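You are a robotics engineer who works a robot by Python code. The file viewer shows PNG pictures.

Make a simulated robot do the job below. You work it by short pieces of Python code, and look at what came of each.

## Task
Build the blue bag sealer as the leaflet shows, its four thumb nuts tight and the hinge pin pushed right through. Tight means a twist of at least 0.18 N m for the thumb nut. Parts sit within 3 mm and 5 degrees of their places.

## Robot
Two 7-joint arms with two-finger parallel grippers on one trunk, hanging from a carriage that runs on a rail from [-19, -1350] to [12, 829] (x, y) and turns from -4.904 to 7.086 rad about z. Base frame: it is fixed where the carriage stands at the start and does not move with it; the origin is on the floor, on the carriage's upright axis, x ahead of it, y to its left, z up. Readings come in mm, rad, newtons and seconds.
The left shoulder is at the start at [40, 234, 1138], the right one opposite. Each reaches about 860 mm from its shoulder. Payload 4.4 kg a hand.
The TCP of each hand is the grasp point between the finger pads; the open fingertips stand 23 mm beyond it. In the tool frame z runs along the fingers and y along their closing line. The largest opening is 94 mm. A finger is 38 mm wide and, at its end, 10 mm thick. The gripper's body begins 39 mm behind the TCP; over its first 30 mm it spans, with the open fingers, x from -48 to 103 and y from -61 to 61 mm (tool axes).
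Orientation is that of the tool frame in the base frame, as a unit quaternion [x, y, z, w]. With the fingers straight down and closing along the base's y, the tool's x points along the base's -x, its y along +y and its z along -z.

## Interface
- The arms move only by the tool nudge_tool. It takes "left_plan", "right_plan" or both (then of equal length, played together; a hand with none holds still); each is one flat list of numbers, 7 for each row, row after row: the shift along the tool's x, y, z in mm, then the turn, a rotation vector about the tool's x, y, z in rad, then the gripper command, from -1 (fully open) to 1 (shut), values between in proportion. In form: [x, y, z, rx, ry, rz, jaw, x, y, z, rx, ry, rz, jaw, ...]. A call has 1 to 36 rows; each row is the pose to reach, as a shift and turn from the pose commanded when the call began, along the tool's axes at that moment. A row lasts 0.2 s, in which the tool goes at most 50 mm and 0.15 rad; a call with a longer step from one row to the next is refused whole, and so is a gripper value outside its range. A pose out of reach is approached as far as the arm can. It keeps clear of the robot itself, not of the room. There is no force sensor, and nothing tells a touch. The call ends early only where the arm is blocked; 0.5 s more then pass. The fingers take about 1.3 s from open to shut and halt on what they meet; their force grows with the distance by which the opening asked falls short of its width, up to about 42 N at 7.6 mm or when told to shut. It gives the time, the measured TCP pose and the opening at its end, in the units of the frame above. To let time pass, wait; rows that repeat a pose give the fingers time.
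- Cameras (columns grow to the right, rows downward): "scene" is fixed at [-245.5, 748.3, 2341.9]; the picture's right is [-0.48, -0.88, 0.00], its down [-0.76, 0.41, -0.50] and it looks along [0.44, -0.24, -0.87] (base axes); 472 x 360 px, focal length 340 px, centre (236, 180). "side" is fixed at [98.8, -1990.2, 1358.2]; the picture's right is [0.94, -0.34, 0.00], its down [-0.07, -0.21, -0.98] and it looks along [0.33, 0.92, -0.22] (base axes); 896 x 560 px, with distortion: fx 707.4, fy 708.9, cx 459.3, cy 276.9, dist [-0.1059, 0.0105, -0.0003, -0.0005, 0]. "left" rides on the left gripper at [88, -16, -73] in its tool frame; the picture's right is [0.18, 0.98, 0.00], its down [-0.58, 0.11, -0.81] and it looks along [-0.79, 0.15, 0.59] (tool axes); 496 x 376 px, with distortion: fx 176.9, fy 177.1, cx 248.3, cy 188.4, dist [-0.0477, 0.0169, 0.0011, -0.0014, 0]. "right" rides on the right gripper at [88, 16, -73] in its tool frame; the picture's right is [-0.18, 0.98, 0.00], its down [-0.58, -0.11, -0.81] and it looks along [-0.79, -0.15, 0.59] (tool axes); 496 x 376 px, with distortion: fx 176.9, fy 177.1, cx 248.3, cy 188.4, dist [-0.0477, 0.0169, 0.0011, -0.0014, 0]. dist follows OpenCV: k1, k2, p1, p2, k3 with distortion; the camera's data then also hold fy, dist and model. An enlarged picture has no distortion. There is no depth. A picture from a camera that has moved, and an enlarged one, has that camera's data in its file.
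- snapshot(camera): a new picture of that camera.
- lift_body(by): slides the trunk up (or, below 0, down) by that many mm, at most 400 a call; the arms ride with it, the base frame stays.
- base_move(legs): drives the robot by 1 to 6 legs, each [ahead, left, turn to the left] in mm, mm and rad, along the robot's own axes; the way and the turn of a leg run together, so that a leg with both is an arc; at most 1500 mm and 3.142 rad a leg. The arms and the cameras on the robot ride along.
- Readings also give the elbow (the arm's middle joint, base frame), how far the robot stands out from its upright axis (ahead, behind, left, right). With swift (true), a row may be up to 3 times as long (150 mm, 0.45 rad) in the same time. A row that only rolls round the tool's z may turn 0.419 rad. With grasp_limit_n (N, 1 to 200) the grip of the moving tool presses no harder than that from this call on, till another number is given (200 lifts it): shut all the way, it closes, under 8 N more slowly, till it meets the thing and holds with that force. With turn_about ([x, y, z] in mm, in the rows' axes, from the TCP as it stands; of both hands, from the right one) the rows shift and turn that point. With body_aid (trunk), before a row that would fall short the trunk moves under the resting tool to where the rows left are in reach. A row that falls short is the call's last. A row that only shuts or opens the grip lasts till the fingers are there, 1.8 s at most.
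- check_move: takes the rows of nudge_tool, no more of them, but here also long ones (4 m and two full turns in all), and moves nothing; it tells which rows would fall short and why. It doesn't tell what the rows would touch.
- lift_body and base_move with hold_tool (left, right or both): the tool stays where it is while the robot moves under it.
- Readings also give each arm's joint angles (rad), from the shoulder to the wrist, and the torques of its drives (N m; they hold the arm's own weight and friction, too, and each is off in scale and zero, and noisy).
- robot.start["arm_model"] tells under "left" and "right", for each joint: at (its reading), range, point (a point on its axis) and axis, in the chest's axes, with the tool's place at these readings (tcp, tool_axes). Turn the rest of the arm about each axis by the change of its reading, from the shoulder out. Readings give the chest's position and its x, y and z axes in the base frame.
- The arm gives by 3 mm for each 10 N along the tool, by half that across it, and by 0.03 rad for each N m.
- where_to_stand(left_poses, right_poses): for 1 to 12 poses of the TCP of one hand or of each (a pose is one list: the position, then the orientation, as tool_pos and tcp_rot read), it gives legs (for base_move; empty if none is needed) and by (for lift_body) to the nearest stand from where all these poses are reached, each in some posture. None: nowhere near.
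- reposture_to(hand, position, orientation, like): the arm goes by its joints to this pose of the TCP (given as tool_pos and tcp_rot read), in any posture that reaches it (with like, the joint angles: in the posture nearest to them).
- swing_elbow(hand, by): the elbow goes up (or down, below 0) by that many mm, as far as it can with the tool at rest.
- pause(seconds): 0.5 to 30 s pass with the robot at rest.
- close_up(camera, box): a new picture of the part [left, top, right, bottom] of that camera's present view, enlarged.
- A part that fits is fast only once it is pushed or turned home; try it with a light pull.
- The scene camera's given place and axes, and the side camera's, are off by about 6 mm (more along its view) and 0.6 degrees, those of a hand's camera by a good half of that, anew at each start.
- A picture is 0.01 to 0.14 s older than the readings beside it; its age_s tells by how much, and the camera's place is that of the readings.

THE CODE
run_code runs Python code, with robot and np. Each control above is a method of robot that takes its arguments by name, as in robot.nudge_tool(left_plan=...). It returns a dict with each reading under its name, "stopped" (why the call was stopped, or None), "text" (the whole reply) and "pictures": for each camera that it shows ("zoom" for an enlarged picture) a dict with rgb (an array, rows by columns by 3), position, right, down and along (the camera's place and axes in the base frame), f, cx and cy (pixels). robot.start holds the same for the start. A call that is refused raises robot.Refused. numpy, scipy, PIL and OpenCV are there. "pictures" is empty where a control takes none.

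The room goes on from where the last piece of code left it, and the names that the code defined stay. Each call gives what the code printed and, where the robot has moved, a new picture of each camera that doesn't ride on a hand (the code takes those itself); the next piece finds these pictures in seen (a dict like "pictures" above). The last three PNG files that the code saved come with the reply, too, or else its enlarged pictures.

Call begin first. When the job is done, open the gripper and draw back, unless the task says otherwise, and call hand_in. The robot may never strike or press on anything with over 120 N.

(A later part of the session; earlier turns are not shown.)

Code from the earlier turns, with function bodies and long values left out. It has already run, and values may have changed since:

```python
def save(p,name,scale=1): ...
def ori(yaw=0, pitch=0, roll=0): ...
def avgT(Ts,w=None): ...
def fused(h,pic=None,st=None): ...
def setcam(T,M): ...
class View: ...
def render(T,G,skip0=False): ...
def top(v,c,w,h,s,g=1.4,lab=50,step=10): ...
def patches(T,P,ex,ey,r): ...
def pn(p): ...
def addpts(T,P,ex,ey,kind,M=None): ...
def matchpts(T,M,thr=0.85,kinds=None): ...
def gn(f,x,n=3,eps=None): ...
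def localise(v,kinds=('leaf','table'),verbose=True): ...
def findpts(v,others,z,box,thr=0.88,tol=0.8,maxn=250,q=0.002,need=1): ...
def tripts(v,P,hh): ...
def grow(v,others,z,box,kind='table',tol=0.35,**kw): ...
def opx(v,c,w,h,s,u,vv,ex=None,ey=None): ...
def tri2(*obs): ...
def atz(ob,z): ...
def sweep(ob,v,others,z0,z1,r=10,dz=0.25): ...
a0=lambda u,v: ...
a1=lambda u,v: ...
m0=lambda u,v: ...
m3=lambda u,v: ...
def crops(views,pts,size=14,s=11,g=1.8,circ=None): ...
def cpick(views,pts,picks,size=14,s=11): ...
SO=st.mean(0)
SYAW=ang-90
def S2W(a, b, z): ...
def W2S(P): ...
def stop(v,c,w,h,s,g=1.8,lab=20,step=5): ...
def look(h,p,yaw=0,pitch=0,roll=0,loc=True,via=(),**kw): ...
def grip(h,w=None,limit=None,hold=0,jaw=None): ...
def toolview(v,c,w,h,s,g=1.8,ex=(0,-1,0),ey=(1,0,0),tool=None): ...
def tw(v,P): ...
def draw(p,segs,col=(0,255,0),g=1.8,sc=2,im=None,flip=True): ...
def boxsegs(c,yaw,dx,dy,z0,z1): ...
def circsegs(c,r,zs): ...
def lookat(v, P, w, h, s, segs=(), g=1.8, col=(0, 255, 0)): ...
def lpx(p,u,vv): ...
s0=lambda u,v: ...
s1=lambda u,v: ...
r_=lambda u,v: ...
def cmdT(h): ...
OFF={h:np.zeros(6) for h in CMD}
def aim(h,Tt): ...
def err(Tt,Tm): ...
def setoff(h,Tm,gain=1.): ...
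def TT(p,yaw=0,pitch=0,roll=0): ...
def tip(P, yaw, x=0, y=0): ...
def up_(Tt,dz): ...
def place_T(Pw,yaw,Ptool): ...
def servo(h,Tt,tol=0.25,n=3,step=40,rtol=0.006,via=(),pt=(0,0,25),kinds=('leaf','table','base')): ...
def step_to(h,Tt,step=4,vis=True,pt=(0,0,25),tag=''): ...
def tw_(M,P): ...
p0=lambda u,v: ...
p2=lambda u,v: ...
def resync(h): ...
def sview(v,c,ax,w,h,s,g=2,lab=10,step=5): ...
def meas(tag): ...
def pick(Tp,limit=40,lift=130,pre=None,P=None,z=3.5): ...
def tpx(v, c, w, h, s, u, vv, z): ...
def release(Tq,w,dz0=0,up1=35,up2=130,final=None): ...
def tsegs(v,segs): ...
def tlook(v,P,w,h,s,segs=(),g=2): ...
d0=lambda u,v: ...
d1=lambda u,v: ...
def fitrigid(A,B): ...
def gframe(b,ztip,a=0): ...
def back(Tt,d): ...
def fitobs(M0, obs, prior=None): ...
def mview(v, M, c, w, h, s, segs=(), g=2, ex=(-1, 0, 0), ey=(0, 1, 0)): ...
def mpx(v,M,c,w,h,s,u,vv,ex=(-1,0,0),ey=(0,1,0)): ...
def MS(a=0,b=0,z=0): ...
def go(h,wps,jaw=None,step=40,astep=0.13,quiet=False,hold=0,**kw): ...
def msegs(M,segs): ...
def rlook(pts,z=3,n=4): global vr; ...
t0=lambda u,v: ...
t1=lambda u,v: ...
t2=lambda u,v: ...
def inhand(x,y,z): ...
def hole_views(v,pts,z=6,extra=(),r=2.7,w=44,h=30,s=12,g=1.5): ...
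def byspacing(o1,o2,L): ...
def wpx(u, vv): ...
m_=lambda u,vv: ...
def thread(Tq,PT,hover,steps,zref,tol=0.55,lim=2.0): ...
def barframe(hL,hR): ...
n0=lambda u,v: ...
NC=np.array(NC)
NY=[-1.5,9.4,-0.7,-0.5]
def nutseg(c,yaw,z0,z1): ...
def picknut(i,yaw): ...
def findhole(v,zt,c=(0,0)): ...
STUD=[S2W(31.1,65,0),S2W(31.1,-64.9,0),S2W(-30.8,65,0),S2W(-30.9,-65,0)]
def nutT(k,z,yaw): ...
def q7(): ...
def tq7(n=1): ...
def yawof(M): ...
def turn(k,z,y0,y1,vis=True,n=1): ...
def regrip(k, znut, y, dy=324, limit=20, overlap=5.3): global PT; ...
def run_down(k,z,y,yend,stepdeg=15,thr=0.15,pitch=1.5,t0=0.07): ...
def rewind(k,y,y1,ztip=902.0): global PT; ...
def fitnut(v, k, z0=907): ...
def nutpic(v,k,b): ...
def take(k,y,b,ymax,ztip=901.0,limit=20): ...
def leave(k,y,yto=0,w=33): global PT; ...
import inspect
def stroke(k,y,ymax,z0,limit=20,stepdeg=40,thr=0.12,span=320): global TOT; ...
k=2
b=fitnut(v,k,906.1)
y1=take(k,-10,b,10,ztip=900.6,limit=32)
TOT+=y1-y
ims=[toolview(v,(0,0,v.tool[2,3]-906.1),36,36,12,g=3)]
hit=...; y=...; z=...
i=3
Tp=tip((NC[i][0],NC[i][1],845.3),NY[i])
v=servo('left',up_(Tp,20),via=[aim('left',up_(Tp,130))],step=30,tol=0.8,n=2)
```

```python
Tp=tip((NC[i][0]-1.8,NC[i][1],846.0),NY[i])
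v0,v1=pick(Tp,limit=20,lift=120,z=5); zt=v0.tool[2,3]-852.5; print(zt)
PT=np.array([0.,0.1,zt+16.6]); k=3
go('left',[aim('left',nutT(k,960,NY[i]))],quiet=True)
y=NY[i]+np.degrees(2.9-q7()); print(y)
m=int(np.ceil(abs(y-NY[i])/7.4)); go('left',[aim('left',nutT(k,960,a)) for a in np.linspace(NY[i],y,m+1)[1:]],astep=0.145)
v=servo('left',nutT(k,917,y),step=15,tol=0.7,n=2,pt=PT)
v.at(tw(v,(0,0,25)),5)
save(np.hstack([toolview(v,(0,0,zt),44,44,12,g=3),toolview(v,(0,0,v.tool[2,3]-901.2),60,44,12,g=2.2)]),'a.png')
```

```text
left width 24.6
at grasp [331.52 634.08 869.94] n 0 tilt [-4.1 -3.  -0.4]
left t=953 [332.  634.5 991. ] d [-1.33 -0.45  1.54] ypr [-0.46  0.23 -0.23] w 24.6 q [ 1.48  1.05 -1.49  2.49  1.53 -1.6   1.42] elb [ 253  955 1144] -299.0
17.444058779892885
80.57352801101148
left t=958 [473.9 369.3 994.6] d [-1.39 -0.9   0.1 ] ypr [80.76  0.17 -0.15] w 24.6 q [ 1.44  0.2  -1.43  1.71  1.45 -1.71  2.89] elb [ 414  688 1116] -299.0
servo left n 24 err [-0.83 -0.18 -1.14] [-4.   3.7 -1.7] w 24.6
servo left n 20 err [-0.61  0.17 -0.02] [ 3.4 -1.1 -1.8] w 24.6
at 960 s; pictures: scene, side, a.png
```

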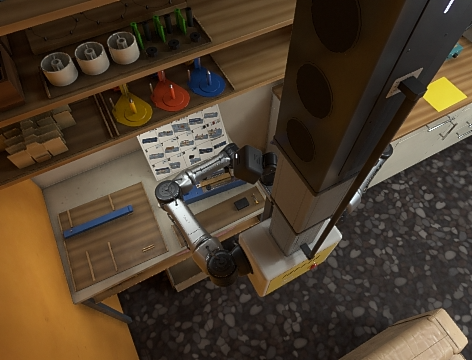

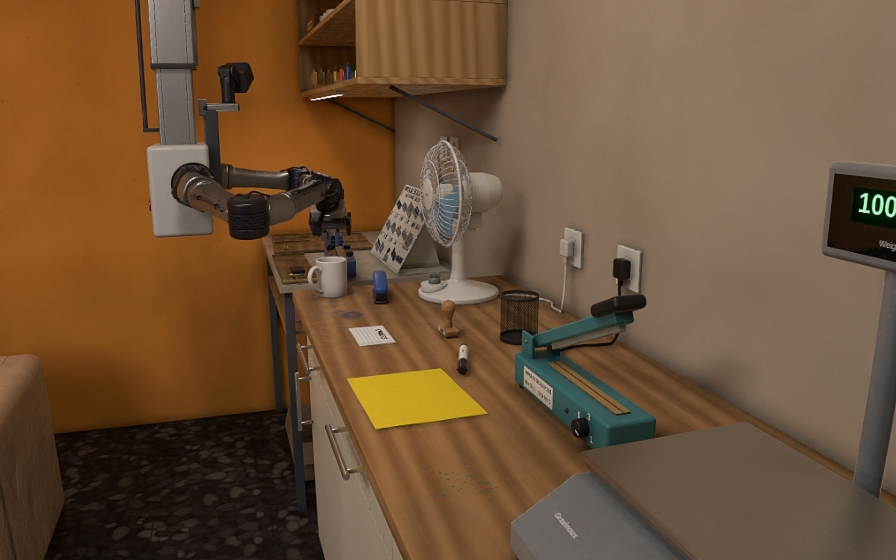

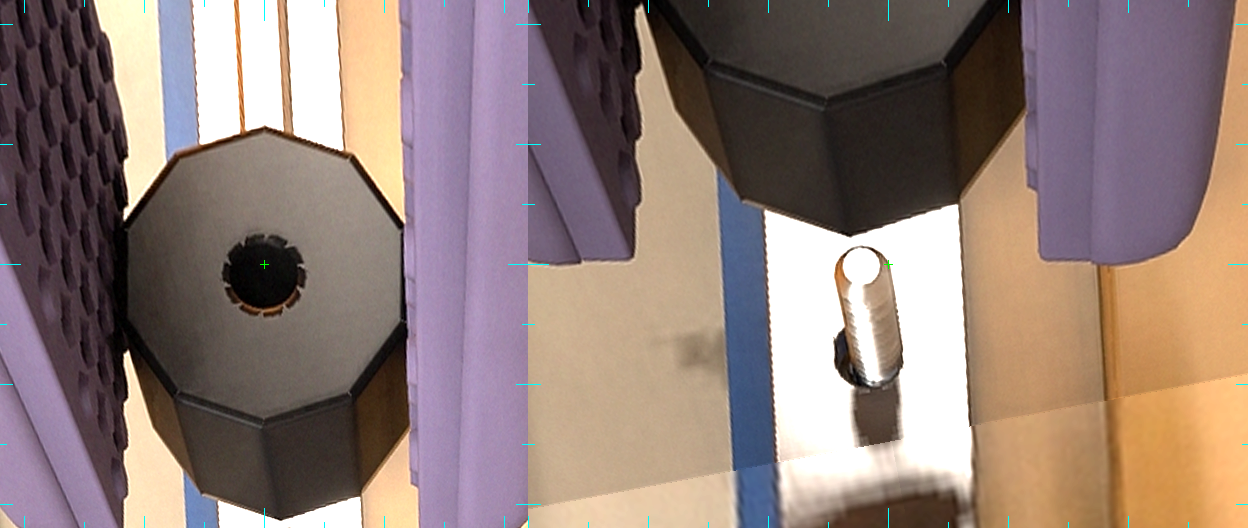

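```python
pts=[STUD[3]+[0,0,901.2],S2W(0.3,-108,901),S2W(0.3,108,901),S2W(31.24,126.07,893.1),S2W(-30.72,126.04,893.1),STUD[0]+[0,0,906],STUD[1]+[0,0,906],STUD[2]+[0,0,906]]
va=look('left',(470,400,1010),0,-10); va.more(pts,5,8)
vb=look('left',(500,470,1010),-6,-10); vb.more(pts,5,8)
save(crops([va,vb],pts,14,11),'a.png')
```

```text
left t=962 [ 469.3  399.1 1010. ] d [-0.7 -0.9  0. ] ypr [  0.14 -10.1    0.24] w 24.6 q [ 1.49  0.27 -1.46  1.68  1.68 -1.7   1.43] elb [ 413  715 1138] -299.0
loc left n 11 / 11 leaf 0 corr [-0.8  0.2 -0.2  1.  -1.2 -0.7] sd [0.17 0.14 0.1 ] med 0.03
left t=963 [ 499.2  469.  1009.7] d [-0.8 -1.  -0.3] ypr [-5.87 -9.99 -0.05] w 24.6 q [ 1.48  0.41 -1.44  1.69  1.67 -1.74  1.18] elb [ 398  768 1141] -303.0
loc left n 12 / 12 leaf 0 corr [-0.4  0.3 -0.5  0.3 -0.7  0.4] sd [0.15 0.12 0.09] med 0.05
at 963 s; pictures: scene, side, a.png
```

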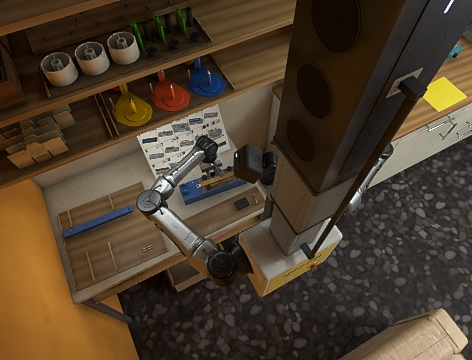

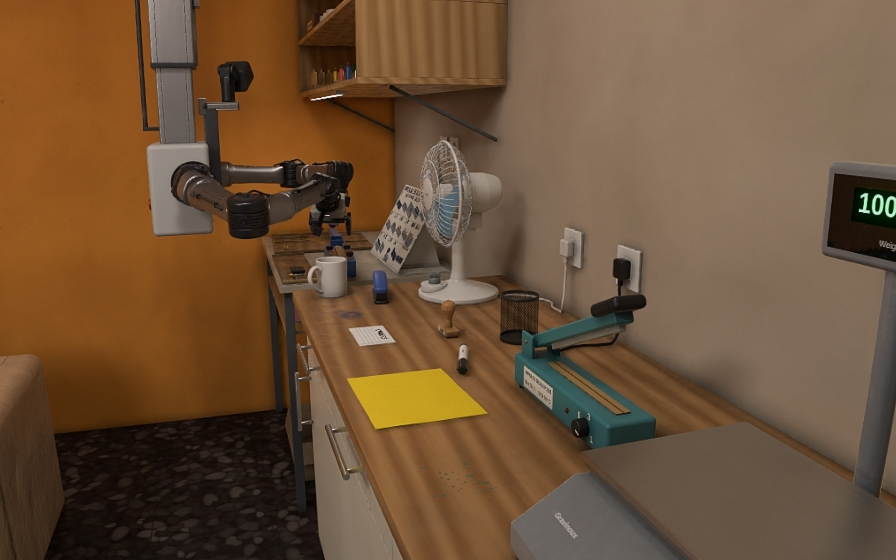

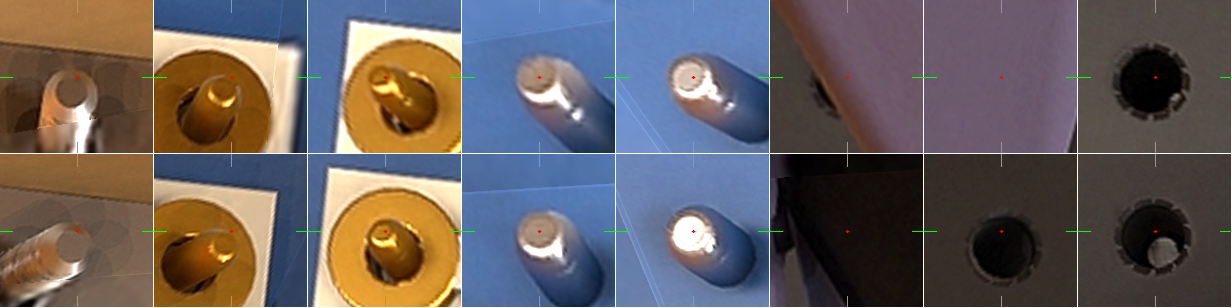

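```python
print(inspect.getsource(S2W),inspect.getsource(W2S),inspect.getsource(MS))
pk=[(70,92),(221,93),(381,77),(537,76),(688,76),(1151,81),(69,245),(221,245),(382,231),(537,231),(688,230),(1000,248),(1153,235)]
def refit(views,pts,pk,size=14,s=11,apply=True):
    global SO,SYAW,STUD
    n=int(size*s); A=[];B=[]
    for u,w in pk:
        i,j=int(w//n),int(u//n); X=opx(views[i],pts[j],size,size,s,u-j*n,w-i*n)[1]; A.append(np.array(pts[j][:2])); B.append(X[:2])
    A=np.array(A);B=np.array(B); ca,cb=A.mean(0),B.mean(0); a,b=A-ca,B-cb
    th=np.arctan2((a[:,0]*b[:,1]-a[:,1]*b[:,0]).sum(),(a*b).sum()); R=np.array([[np.cos(th),-np.sin(th)],[np.sin(th),np.cos(th)]])
    print('turn',np.degrees(th),'shift',cb-ca,'res',(a@R.T-b).round(2).tolist())
    if apply:
        SO=np.array(SO,float); SO[:2]=R@(SO[:2]-ca)+cb; SYAW+=np.degrees(th); STUD=[np.r_[R@(q[:2]-ca)+cb,0] for q in STUD]; print(SO,SYAW)
refit([va,vb],pts,pk)
```

```text
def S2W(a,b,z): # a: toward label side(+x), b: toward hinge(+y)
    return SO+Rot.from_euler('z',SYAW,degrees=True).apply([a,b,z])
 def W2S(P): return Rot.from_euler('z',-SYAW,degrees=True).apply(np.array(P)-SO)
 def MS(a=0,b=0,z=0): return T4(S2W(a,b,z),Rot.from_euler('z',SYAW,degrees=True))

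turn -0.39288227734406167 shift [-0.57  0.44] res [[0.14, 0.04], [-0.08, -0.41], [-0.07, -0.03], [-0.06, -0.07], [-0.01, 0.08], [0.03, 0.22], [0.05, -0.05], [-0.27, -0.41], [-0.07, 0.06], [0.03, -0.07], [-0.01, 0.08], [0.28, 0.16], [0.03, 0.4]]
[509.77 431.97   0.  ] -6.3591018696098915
at 963 s; pictures: none, as the robot has not moved
```

```python
PT=np.array([0.9,0.05,zt+16.6])
go('left',[aim('left',nutT(k,960,0))],quiet=True)
m=int(np.ceil(abs(y)/7.4)); go('left',[aim('left',nutT(k,960,a)) for a in np.linspace(0,y,m+1)[1:]],astep=0.145)
v=servo('left',nutT(k,917,y),step=15,tol=0.7,n=2,pt=PT)
v.at(tw(v,(0,0,25)),5)
save(np.hstack([toolview(v,(0,0,zt),44,44,12,g=3),toolview(v,(0,0,v.tool[2,3]-901.2),60,44,12,g=2.2)]),'a.png')
v=servo('left',nutT(k,904.5,y),step=5,tol=0.6,n=3,pt=PT)
for z in (901,898,895,893,891.5):
    v=step_to('left',nutT(k,z,y),step=2,pt=PT)
    if tw(v,PT)[2]-z>1.6: print('resisted'); break
v.at(tw(v,(0,0,25)),5)
save(toolview(v,(0,0,zt),44,44,12,g=3),'b.png')
```

```text
left t=967 [472.4 372.  993.9] d [-0.99  0.34  0.53] ypr [80.67 -0.41  0.05] w 24.6 q [ 1.48  0.22 -1.46  1.72  1.49 -1.66  2.9 ] elb [ 416  692 1126] -299.0
servo left n 20 err [-0.99  1.7   0.39] [ 5.3 -1.5  2.6] w 24.6
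servo left n 23 err [ 0.78 -0.58 -0.23] [-2.3  4.  -6.8] w 24.6
servo left n 15 err [ 0.2  -0.33 -0.48] [-3.3  2.6  2.7] w 24.6
 z aim 901.0 off [0.92 0.28 0.41] [ 2.8 -2.  -2.1] n 13 w 24.6 tq [19.6 -1.5  7.6  0.5 -0.1  0.1  0.1]
 z aim 898.0 off [1.05 0.22 3.25] [ 2.5 -1.6 -2.4] n 13 w 24.6 tq [17.6 -0.8  6.1 -0.2 -0.3  0.2  0.1]
resisted
at 971 s; pictures: scene, side, a.png, b.png
```

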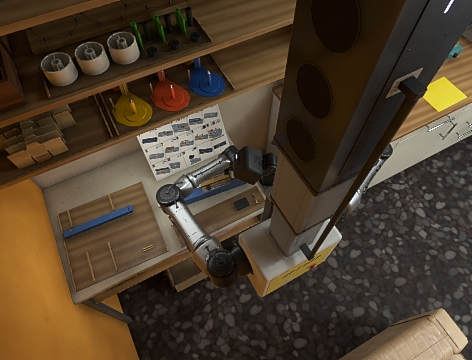

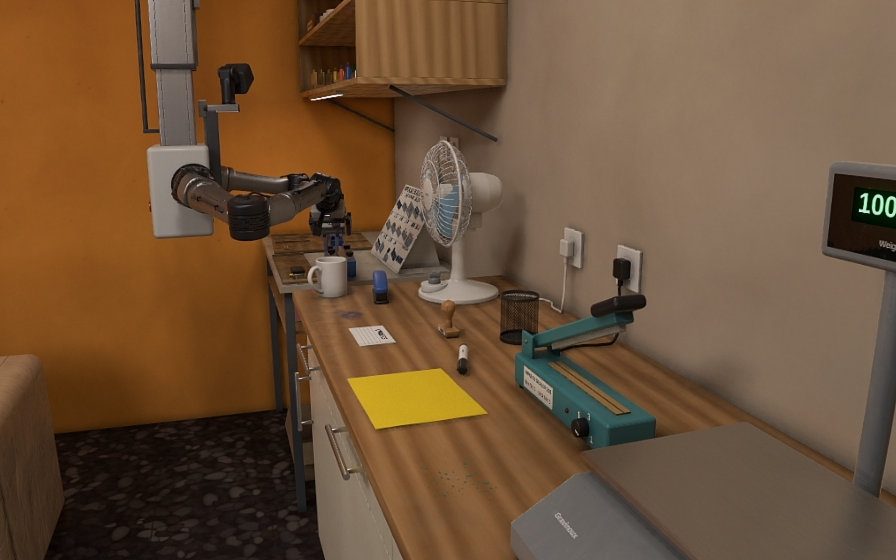

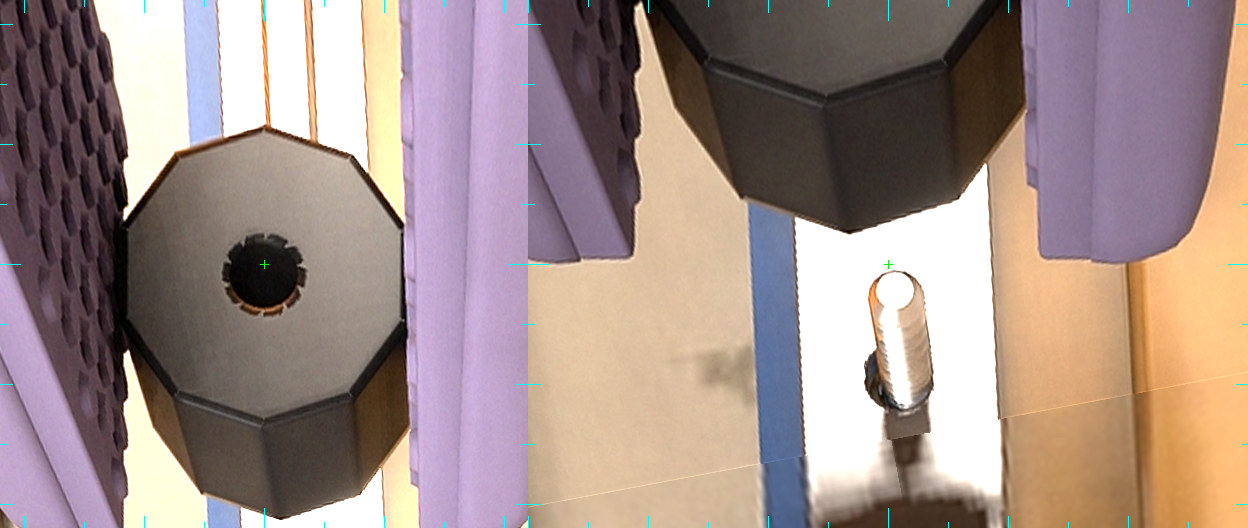

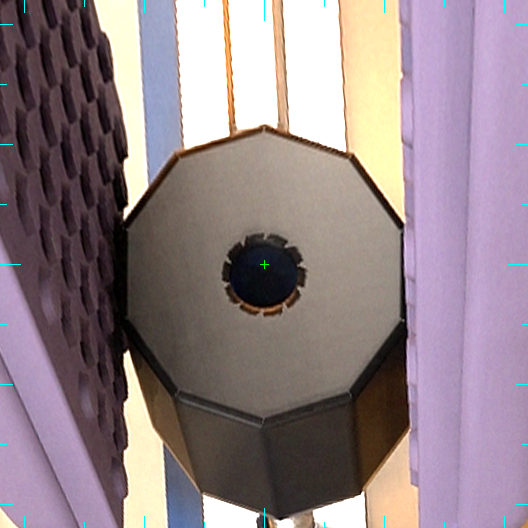

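```python
STUD[3]=STUD[3]+[-0.1,-0.45,0]
OFF['left'][:3]+=[-1.1,-0.15,0]
v=step_to('left',nutT(k,902.5,y),step=2,pt=PT)
v=servo('left',nutT(k,902,y),step=2,tol=0.5,n=3,pt=PT)
for z in (900,898,895,893,891.5):
    v=step_to('left',nutT(k,z,y),step=2,pt=PT)
    if tw(v,PT)[2]-z>1.6: print('resisted'); break
v.at(tw(v,(0,0,25)),5)
save(toolview(v,(0,0,zt),44,44,12,g=3),'b.png')
```

```text
z aim 902.5 off [-1.32  0.65 -0.26] [ 3.  -2.4 -2. ] n 12 w 24.6 tq [20.6 -1.   8.2  0.6  0.1 -0.   0. ]
servo left n 11 err [ 1.1  -0.82 -0.39] [-2.6  2.5  2. ] w 24.6
servo left n 12 err [ 0.23 -0.1   0.74] [ 4.8 -2.2  1.6] w 24.6
servo left n 14 err [-0.99  0.48 -0.83] [-2.7  2.3  2.4] w 24.6
 z aim 900.0 off [-0.06 -0.06  0.75] [ 2.1 -2.9 -1.9] n 13 w 24.6 tq [19.4 -0.5  7.5  0.7  0.  -0.1  0.1]
 z aim 898.0 off [-0.62 -0.42 -0.03] [ 0.  -3.3 -2.2] n 12 w 24.6 tq [19.8 -0.5  7.3  0.9  0.2 -0.4  0.1]
 z aim 895.0 off [-0.67 -0.45  0.37] [ 2.1 -2.6 -2.4] n 11 w 24.6 tq [20.2 -1.6  7.6  1.   0.1 -0.1  0.1]
 z aim 893.0 off [-0.52 -0.91  0.21] [ 0.3 -2.  -3. ] n 10 w 24.6 tq [20.8 -0.   7.8  0.9  0.  -0.3  0.1]
 z aim 891.5 off [-0.47 -0.92  1.66] [-0.2 -2.2 -2.6] n 10 w 24.6 tq [17.9  0.   6.2  0.3 -0.1 -0.5  0.2]
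resisted
at 977 s; pictures: scene, side, b.png
```

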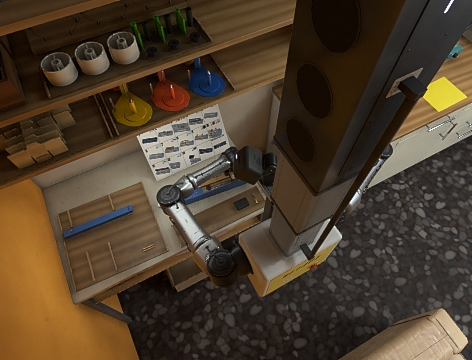

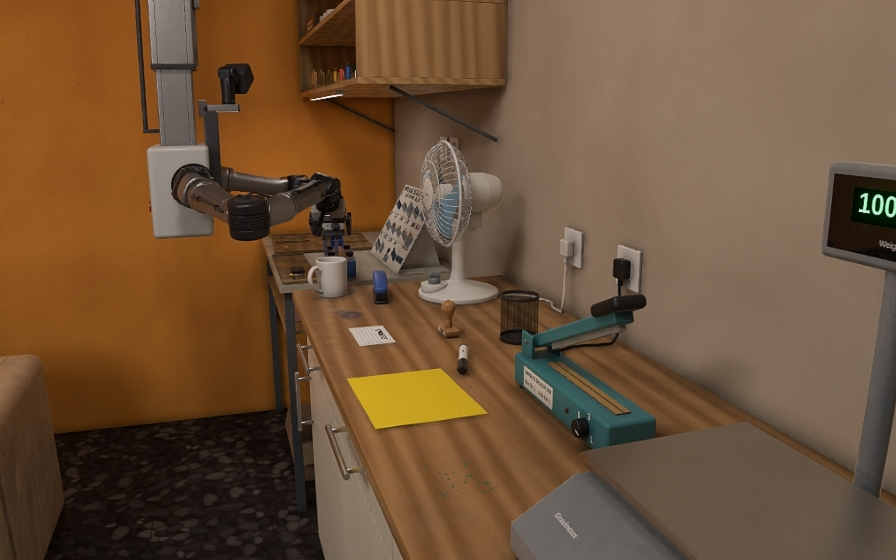

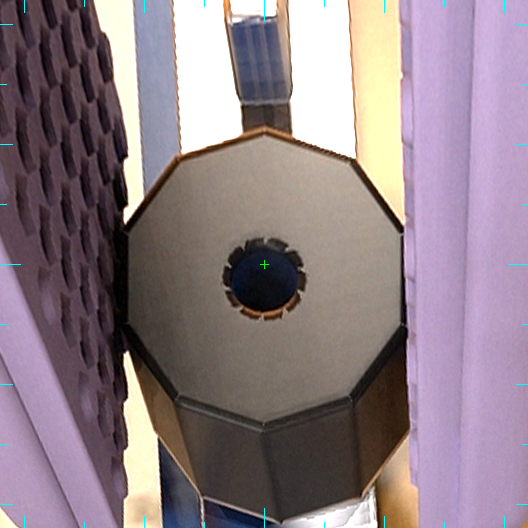

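```python
OFF['left'][:3]+=[0.3,0.3,0]
y0=y; z=891.9; TOT=0; YM=y0+2
y,z,hit=run_down(k,z,y,y0-328,stepdeg=41,thr=0.15,pitch=0.8,t0=0.07); TOT+=y0-y
v=turn(k,z,y,y); print(TOT,hit)
def stroke(k,y,ymax,z0,limit=20,stepdeg=40,thr=0.12,span=326):
    global TOT
    v=rewind(k,y,ymax-10); b=fitnut(v,k,z0); print('fit',np.round(b,1))
    y1=take(k,ymax-10,b,ymax,ztip=901.2,limit=limit); sd=(y1-(ymax-span))/10
    y,z,hit=run_down(k,901.2,y1,ymax-span,stepdeg=sd,thr=thr,pitch=0.7); TOT+=y1-y; print('TOT',TOT,hit,'q7',q7())
    return y,z,hit
if not hit: y,z,hit=stroke(k,y,YM,908,thr=0.15)
if not hit: y,z,hit=stroke(k,y,YM,907.5,thr=0.15)
v=rewind(k,y,YM-10); b=fitnut(v,k,906.7); print('fit',np.round(b,1))
y1=take(k,YM-10,b,YM,ztip=900.7,limit=32)
v=localise(View('left'),verbose=False); v.at(tw(v,(0,0,20)),5)
save(toolview(v,(0,0,v.tool[2,3]-b[1]),44,44,12,g=3),'a.png'); print(y1)
```

```text
40:0.03/0.3/24.6 -1:0.06/0.2/24.6 -42:0.05/0.3/24.6 -83:0.08/0.1/24.6 -124:0.06/0.1/24.6 -165:0.07/-0.0/24.6 -206:0.11/-0.2/24.6 -247:0.08/-0.0/24.6
yaw -247 lag -0.24 z 892.10 xy [-0.31 -0.69] n 9 t7 0.050 q7 -2.82 w 24.6 t1 19.19
328.0 False
left width 32.5
servo left n 9 err [ 0.29 -0.67  0.63] [-0.1 -0.1 -2.8] w 32.5
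fit [ 20.5 907.8  21. ]
servo left n 8 err [ 0.35 -0.61  0.57] [-0.4 -1.9  1.7] w 32.5
left width 24.9
43:0.06/0.2/24.9 11:0.06/0.2/24.9 -21:0.07/0.2/24.9 -52:0.06/-0.1/24.9 -84:0.06/0.1/24.9 -116:0.05/0.0/24.9 -148:0.06/-0.0/24.9 -180:0.07/-0.0/24.4 -212:0.10/0.3/24.4 -243:0.10/-0.2/24.4
TOT 646.4264719889885 False q7 -2.751
left width 33.3
servo left n 7 err [ 0.14 -0.23  1.52] [ 1.8 -2.1  1.3] w 33.3
servo left n 8 err [ 0.05 -0.17 -0.41] [ 1.8 -1.7  2. ] w 33.3
fit [ 14.6 906.9  34. ]
servo left n 5 err [-0.03 -0.49 -1.51] [ 1.1 -2.4 -1.6] w 33.3
servo left n 5 err [ 0.09 -0.48  0.92] [ 0.5 -2.1 -2.5] w 33.3
left width 23.7
22:0.06/-0.1/23.0 -7:0.06/-0.0/23.0 -37:0.06/-0.0/23.0 -66:0.07/0.2/22.9 -96:0.13/0.1/22.9 -125:0.05/-0.0/22.9 -155:0.08/0.1/22.9 -184:0.05/-0.2/22.9 -214:0.08/0.2/22.9 -243:0.08/-0.0/22.9
TOT 941.852943977977 False q7 -2.749
left width 32.9
servo left n 9 err [0.39 0.82 0.06] [-0.9  1.7  0.6] w 32.9
servo left n 10 err [-0.3  -0.48 -0.62] [-1.2  2.3  0.7] w 32.9
fit [ 14.1 906.6   1. ]
servo left n 7 err [-0.35 -0.67 -0.33] [-1.   1.9 -0.8] w 32.9
left width 24.2
55.0
at 1057 s; pictures: scene, side, a.png
```

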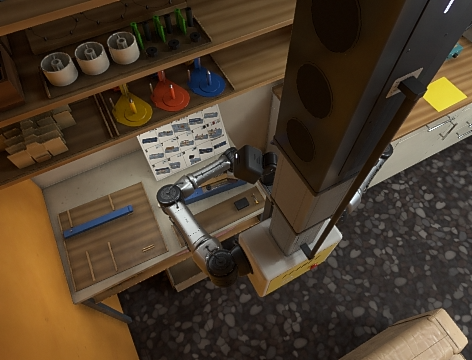

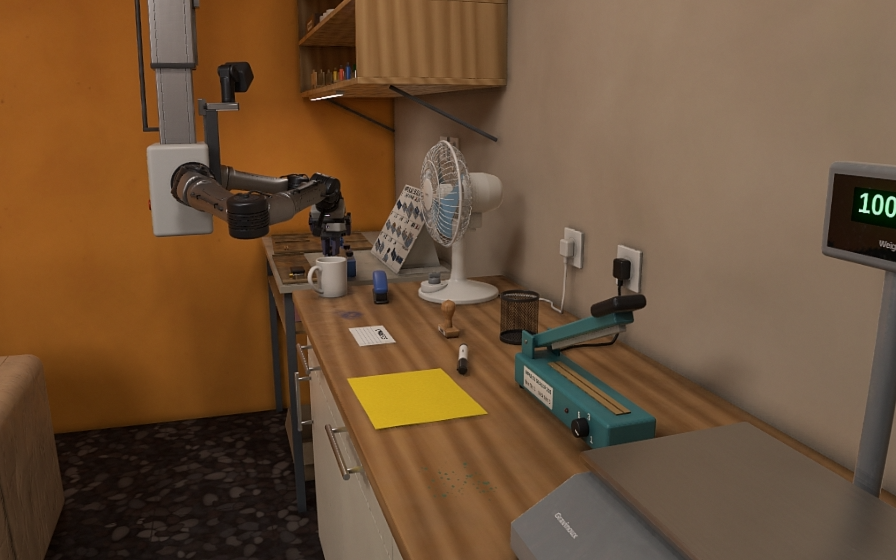

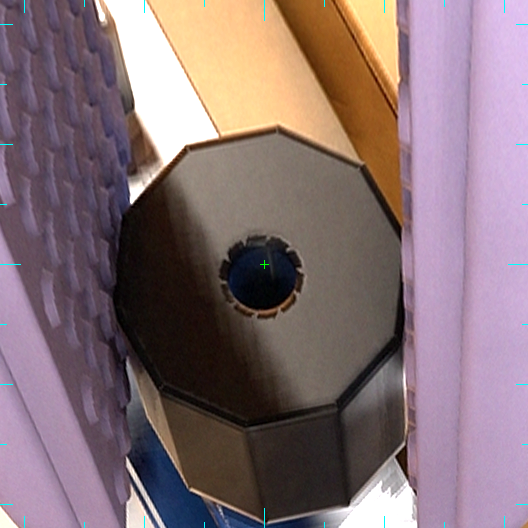

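```python
y,z,hit=run_down(k,900.7,y1,-250,stepdeg=15,thr=0.29,pitch=0.7); TOT+=y1-y; print(TOT,hit,q7())
v=localise(View('left'),verbose=False); v.at(tw(v,(0,0,20)),5); print(tq7(3),(yawof(v.tool)-y+180)%360-180,v.nm)
save(toolview(v,(0,0,v.tool[2,3]-906.1),44,44,12,g=3),'a.png')
```

```text
40:0.04/0.3/24.1 25:0.08/0.2/24.1 10:0.15/-0.0/24.1 -5:0.07/0.1/24.1 -20:0.06/0.1/24.1 -35:0.08/-0.1/24.1 -50:0.07/0.0/24.1 -65:0.06/0.1/24.1 -80:0.01/0.2/24.1 -95:0.01/0.2/24.1 -110:0.02/0.1/24.1 -125:-0.02/0.3/24.1 -140:-0.06/0.3/24.1 -155:-0.11/0.3/24.1 -170:-0.12/0.2/24.2 -185:-0.12/0.1/24.2 -200:-0.15/0.2/24.2 -215:-0.01/-0.1/24.4 -230:-0.14/0.3/23.3 -245:-0.13/0.5/22.8
1241.852943977977 False -2.768
-0.05333333333333334 0.6228078503379493 7
at 1073 s; pictures: scene, side, a.png
```

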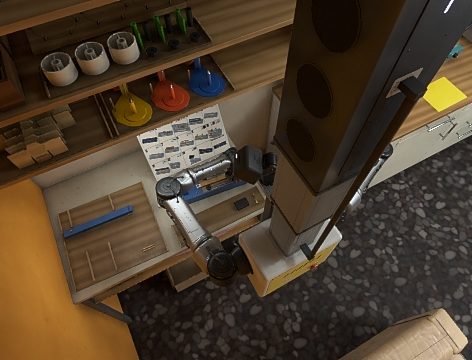

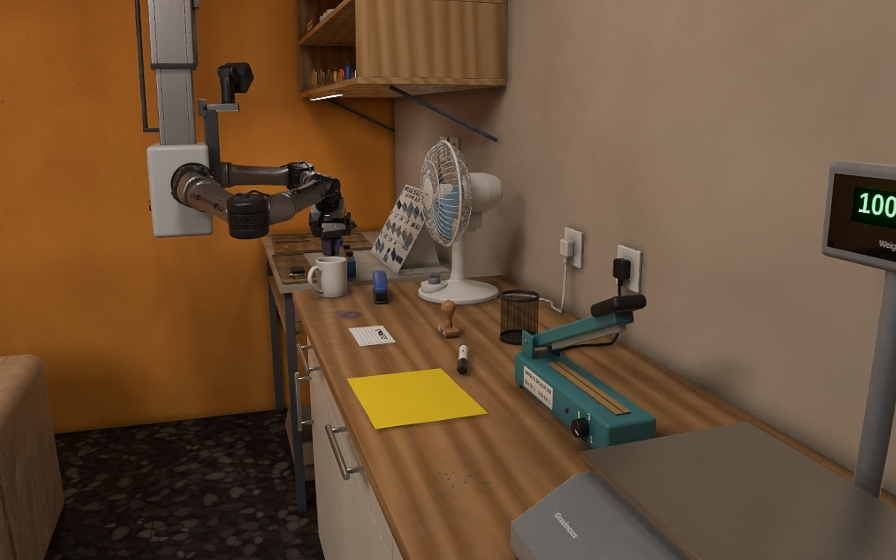

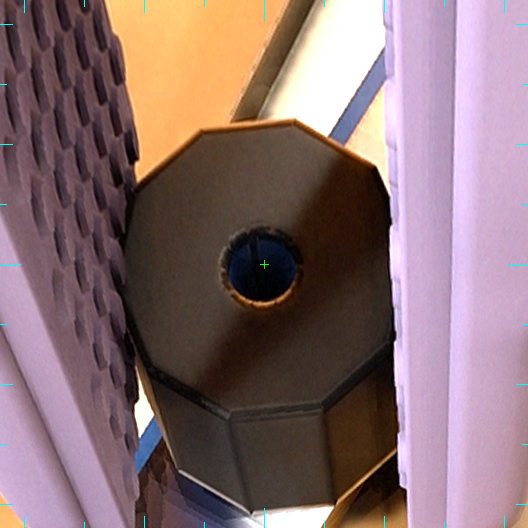

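```python
v=rewind(k,y,-10); b=fitnut(v,k,906.1); print('fit',np.round(b,1))
y1=take(k,-10,b,10,ztip=900.5,limit=38)
v=localise(View('left'),verbose=False); v.at(tw(v,(0,0,20)),5); ims=[toolview(v,(0,0,v.tool[2,3]-906.1),36,36,12,g=3)]
y,z,hit=run_down(k,900.5,y1,y1-70,stepdeg=10,thr=0.29,pitch=0.7); TOT+=y1-y; print(y1,TOT,hit,q7())
v=localise(View('left'),verbose=False); v.at(tw(v,(0,0,20)),5); ims+=[toolview(v,(0,0,v.tool[2,3]-906.1),36,36,12,g=3)]
save(np.hstack(ims),'a.png')
```

```text
left width 32.8
servo left n 0 err [-0.7   0.36  0.32] [ 0.7 -1.   1. ] w 32.8
servo left n 0 err [-0.62  0.34  0.37] [ 0.7 -2.1  1.1] w 32.8
fit [ 18.9 905.2  14. ]
servo left n 0 err [ 0.92 -1.14 -0.25] [ 0.7 -2.1 -0.5] w 32.8
servo left n 0 err [ 0.52  0.37 -0.36] [ 0.8 -1.7  0. ] w 32.8
left width 24.0
-14:0.17/-0.2/23.3 -24:-0.20/0.5/22.5 -34:-0.19/0.4/22.5 -44:-0.21/0.5/22.5 -54:-0.24/0.6/22.5
-4.0 1291.852943977977 True 0.562
at 1088 s; pictures: scene, side, a.png
```

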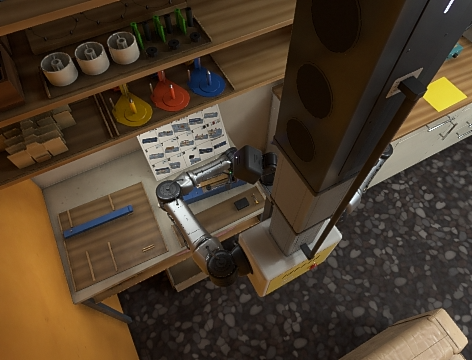

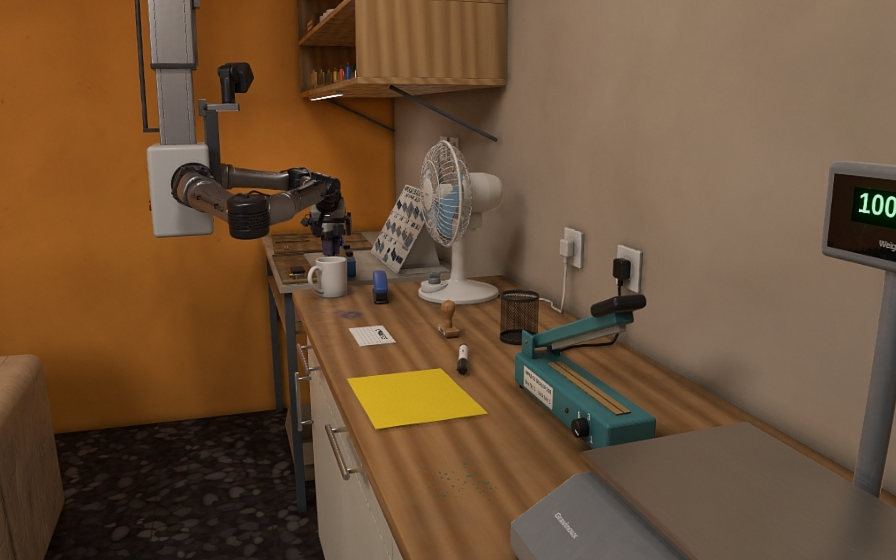

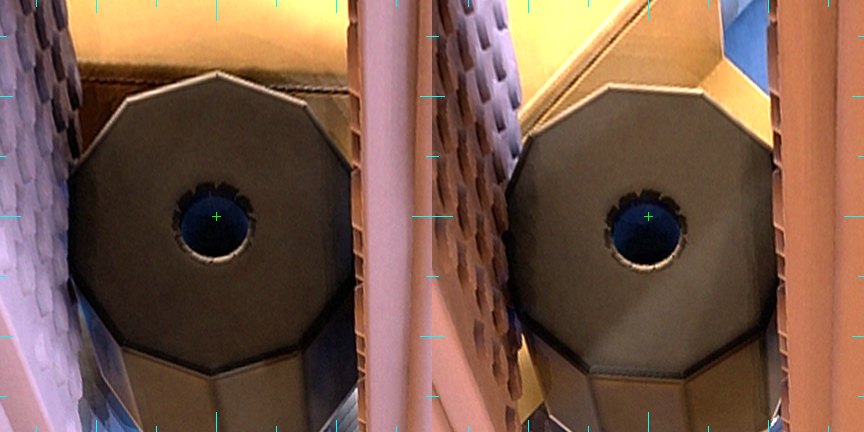

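```python
leave(k,y,yto=-6,w=34); grip('left',70)
pts=[STUD[3]+[0,0,906],S2W(0.3,-108,901),S2W(0.3,108,901),S2W(31.24,126.07,893.1),S2W(-30.72,126.04,893.1),STUD[0]+[0,0,906],STUD[1]+[0,0,906],STUD[2]+[0,0,906]]
va=look('left',(470,400,1010),0,-10); va.more(pts,5,8)
vb=look('left',(500,470,1010),-6,-10); vb.more(pts,5,8)
save(crops([va,vb],pts,14,11),'a.png')
save(stop(vb,(0,30,895),360,130,3.6),'b.png')
```

```text
left width 34.0
left width 70.0
left t=1094 [ 468.5  401.1 1009.4] d [-1.5  1.1 -0.6] ypr [-0.03 -9.87 -0.35] w 70.0 q [ 1.51  0.28 -1.47  1.69  1.7  -1.68  1.43] elb [ 412  716 1141] -297.0
loc left n 11 / 11 leaf 0 corr [ 0.3 -0.5 -0.3 -0.3  0.1  0.6] sd [0.17 0.12 0.14] med 0.04
left t=1095 [ 499.3  468.7 1009.4] d [-0.7 -1.3 -0.6] ypr [ -5.9  -10.09  -0.41] w 70.0 q [ 1.5   0.42 -1.46  1.68  1.68 -1.72  1.18] elb [ 398  770 1142] -297.0
loc left n 17 / 17 leaf 0 corr [-0.5  0.  -0.5 -0.8 -0.8  0.1] sd [0.11 0.1  0.07] med 0.08
at 1095 s; pictures: scene, side, a.png, b.png
```

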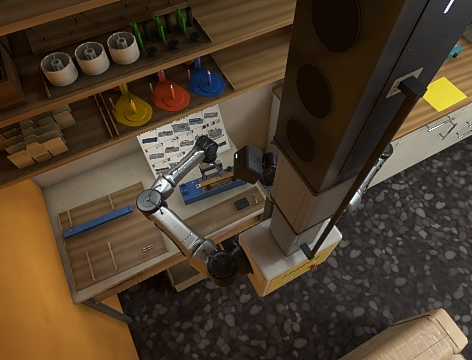

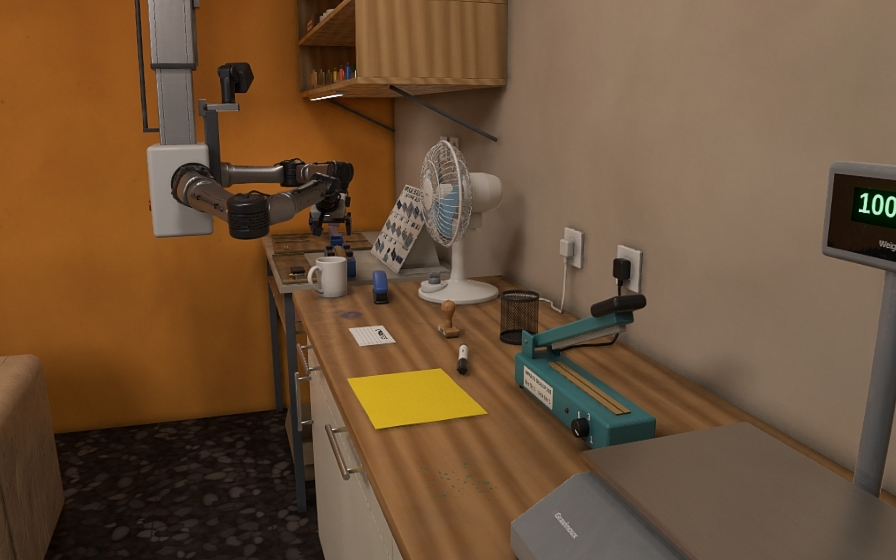

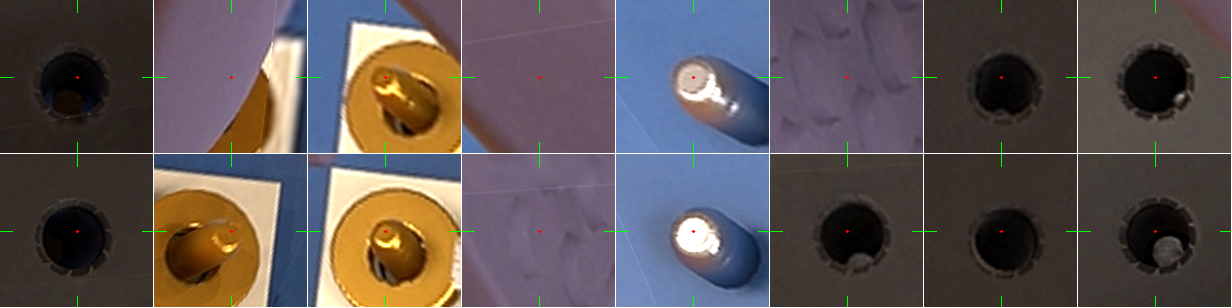

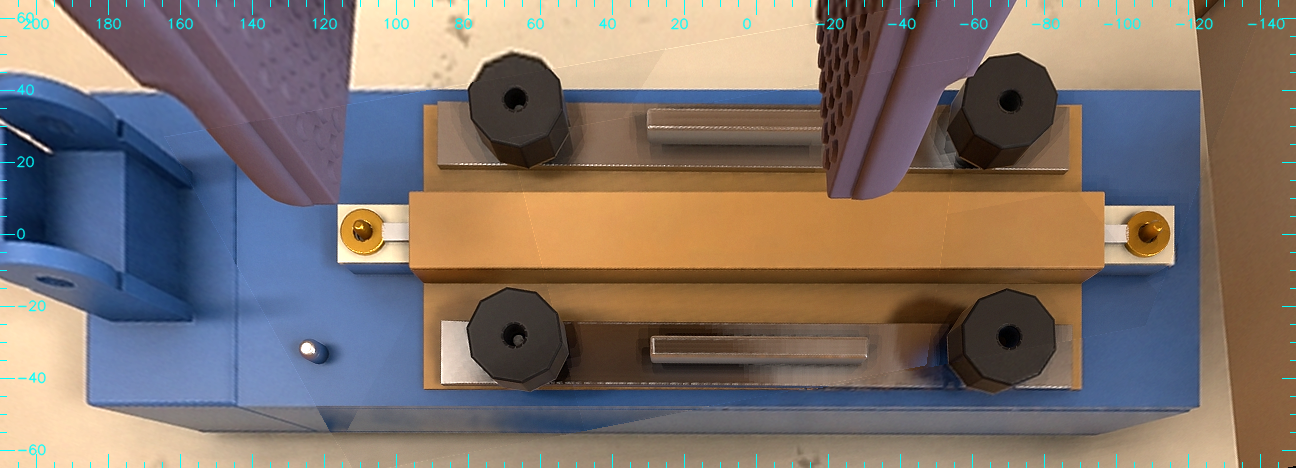

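```python
refit([va,vb],pts,[(384,78),(692,77),(1004,88),(1156,81),(226,236),(384,232),(692,231),(854,235),(1007,240),(1159,235)])
k=0; grip('left',33); PT=np.array([0,0.25,23.])
go('left',[aim('left',nutT(k,960,0))],quiet=True)
v=servo('left',nutT(k,912,0),step=15,tol=0.8,n=2,pt=PT)
v=servo('left',nutT(k,902,0),step=4,tol=0.8,n=2,pt=PT); b=fitnut(v,k,906.1); print('fit',np.round(b,1))
y1=take(k,0,b,18,ztip=900.5,limit=38)
v=localise(View('left'),verbose=False); v.at(tw(v,(0,0,20)),5); ims=[toolview(v,(0,0,v.tool[2,3]-906.1),36,36,12,g=3)]
y,z,hit=run_down(k,900.5,y1,y1-40,stepdeg=8,thr=0.28,pitch=0.7); print(y1,hit,q7())
v=localise(View('left'),verbose=False); v.at(tw(v,(0,0,20)),5); ims+=[toolview(v,(0,0,v.tool[2,3]-906.1),36,36,12,g=3)]
save(np.hstack(ims),'a.png')
```

```text
turn -0.20195185131741827 shift [-0.35 -0.11] res [[-0.04, -0.24], [-0.05, -0.14], [0.26, 0.09], [0.1, 0.07], [-0.43, -0.52], [-0.04, -0.24], [-0.05, -0.14], [0.07, 0.4], [0.07, 0.36], [0.1, 0.34]]
[509.27 431.87   0.  ] -6.56105372092731
left width 32.5
servo left n 6 err [ 0.08  0.39 -0.38] [4.5 4.6 1.1] w 32.5
servo left n 5 err [-0.45  0.34 -1.24] [5.2 5.4 1.1] w 32.5
servo left n 5 err [ 0.47  0.01 -0.01] [ 0.9 -2.5  0.6] w 32.5
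fit [ 20.3 906.1  18. ]
servo left n 5 err [0.47 0.02 0.39] [ 0.4 -1.4  0.7] w 32.5
left width 23.0
-8:-0.17/0.5/23.0 -16:-0.23/0.6/23.0
0.0 True 0.901
at 1103 s; pictures: scene, side, a.png
```

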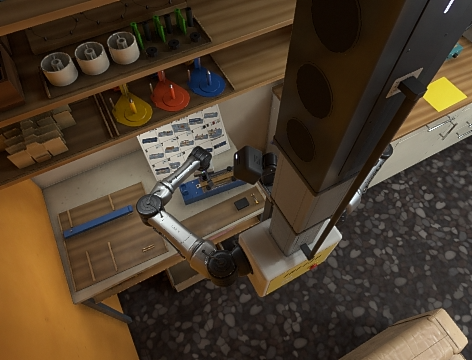

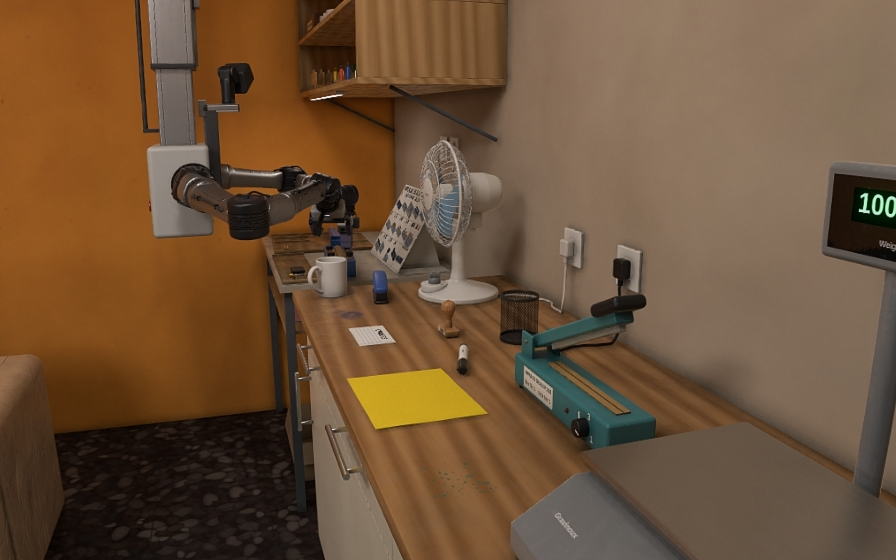

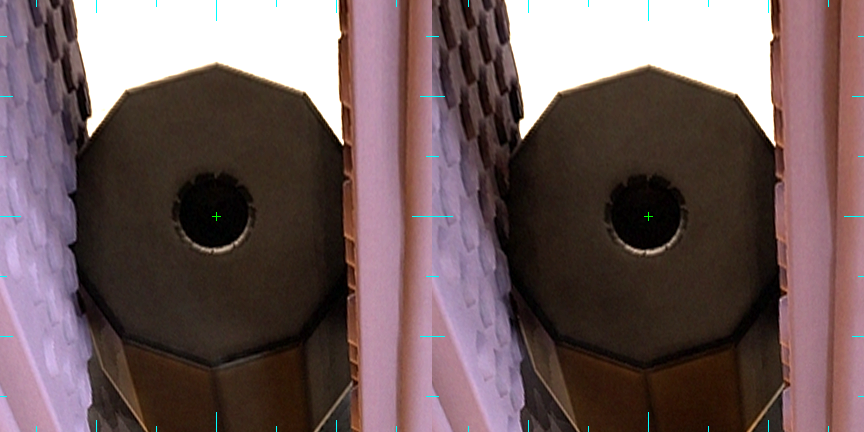

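```python
leave(k,y,yto=0,w=34); grip('left',70)
LP=np.array([574.5,698.8,846.]); KP=np.array([539.1,738.5,849.])
va=look('left',(560,718,930),0,-10,via=[((555,600,1000),ori(0,-10)),((560,718,1000),ori(0,-10))]); va.at(LP,6); va.at(KP,6)
vb=look('left',(560,718,930),-70,0); vb.at(LP,6); vb.at(KP,6)
save(np.vstack([np.hstack([top(u,LP,40,40,12,step=5,lab=10),top(u,KP,40,40,12,g=1.0,step=5,lab=10)]) for u in (va,vb)]),'a.png')
```

```text
left width 33.7
left width 70.1
left t=1110 [558.9 715.2 930.2] d [-1.1 -2.8  0.2] ypr [-0.22 -9.87  0.1 ] w 70.1 q [ 1.44  0.83 -1.57  1.52  1.59 -1.6   0.69] elb [ 318  900 1126] -297.0
loc left n 8 / 8 leaf 2 corr [ 0.   0.1 -0.8  0.3 -0.2 -1.4] sd [0.12 0.09 0.16] med 0.07
left t=1112 [558.5 716.4 929.5] d [-1.5 -1.6 -0.5] ypr [-70.05   0.16  -0.03] w 70.1 q [ 1.42  0.89 -1.55  1.64  1.47 -1.48 -0.47] elb [ 303  916 1124] -301.0
loc left n 9 / 9 leaf 0 corr [ 0.   0.3 -0.5 -0.9 -1.  -0.5] sd [0.09 0.11 0.13] med 0.04
at 1112 s; pictures: scene, side, a.png
```

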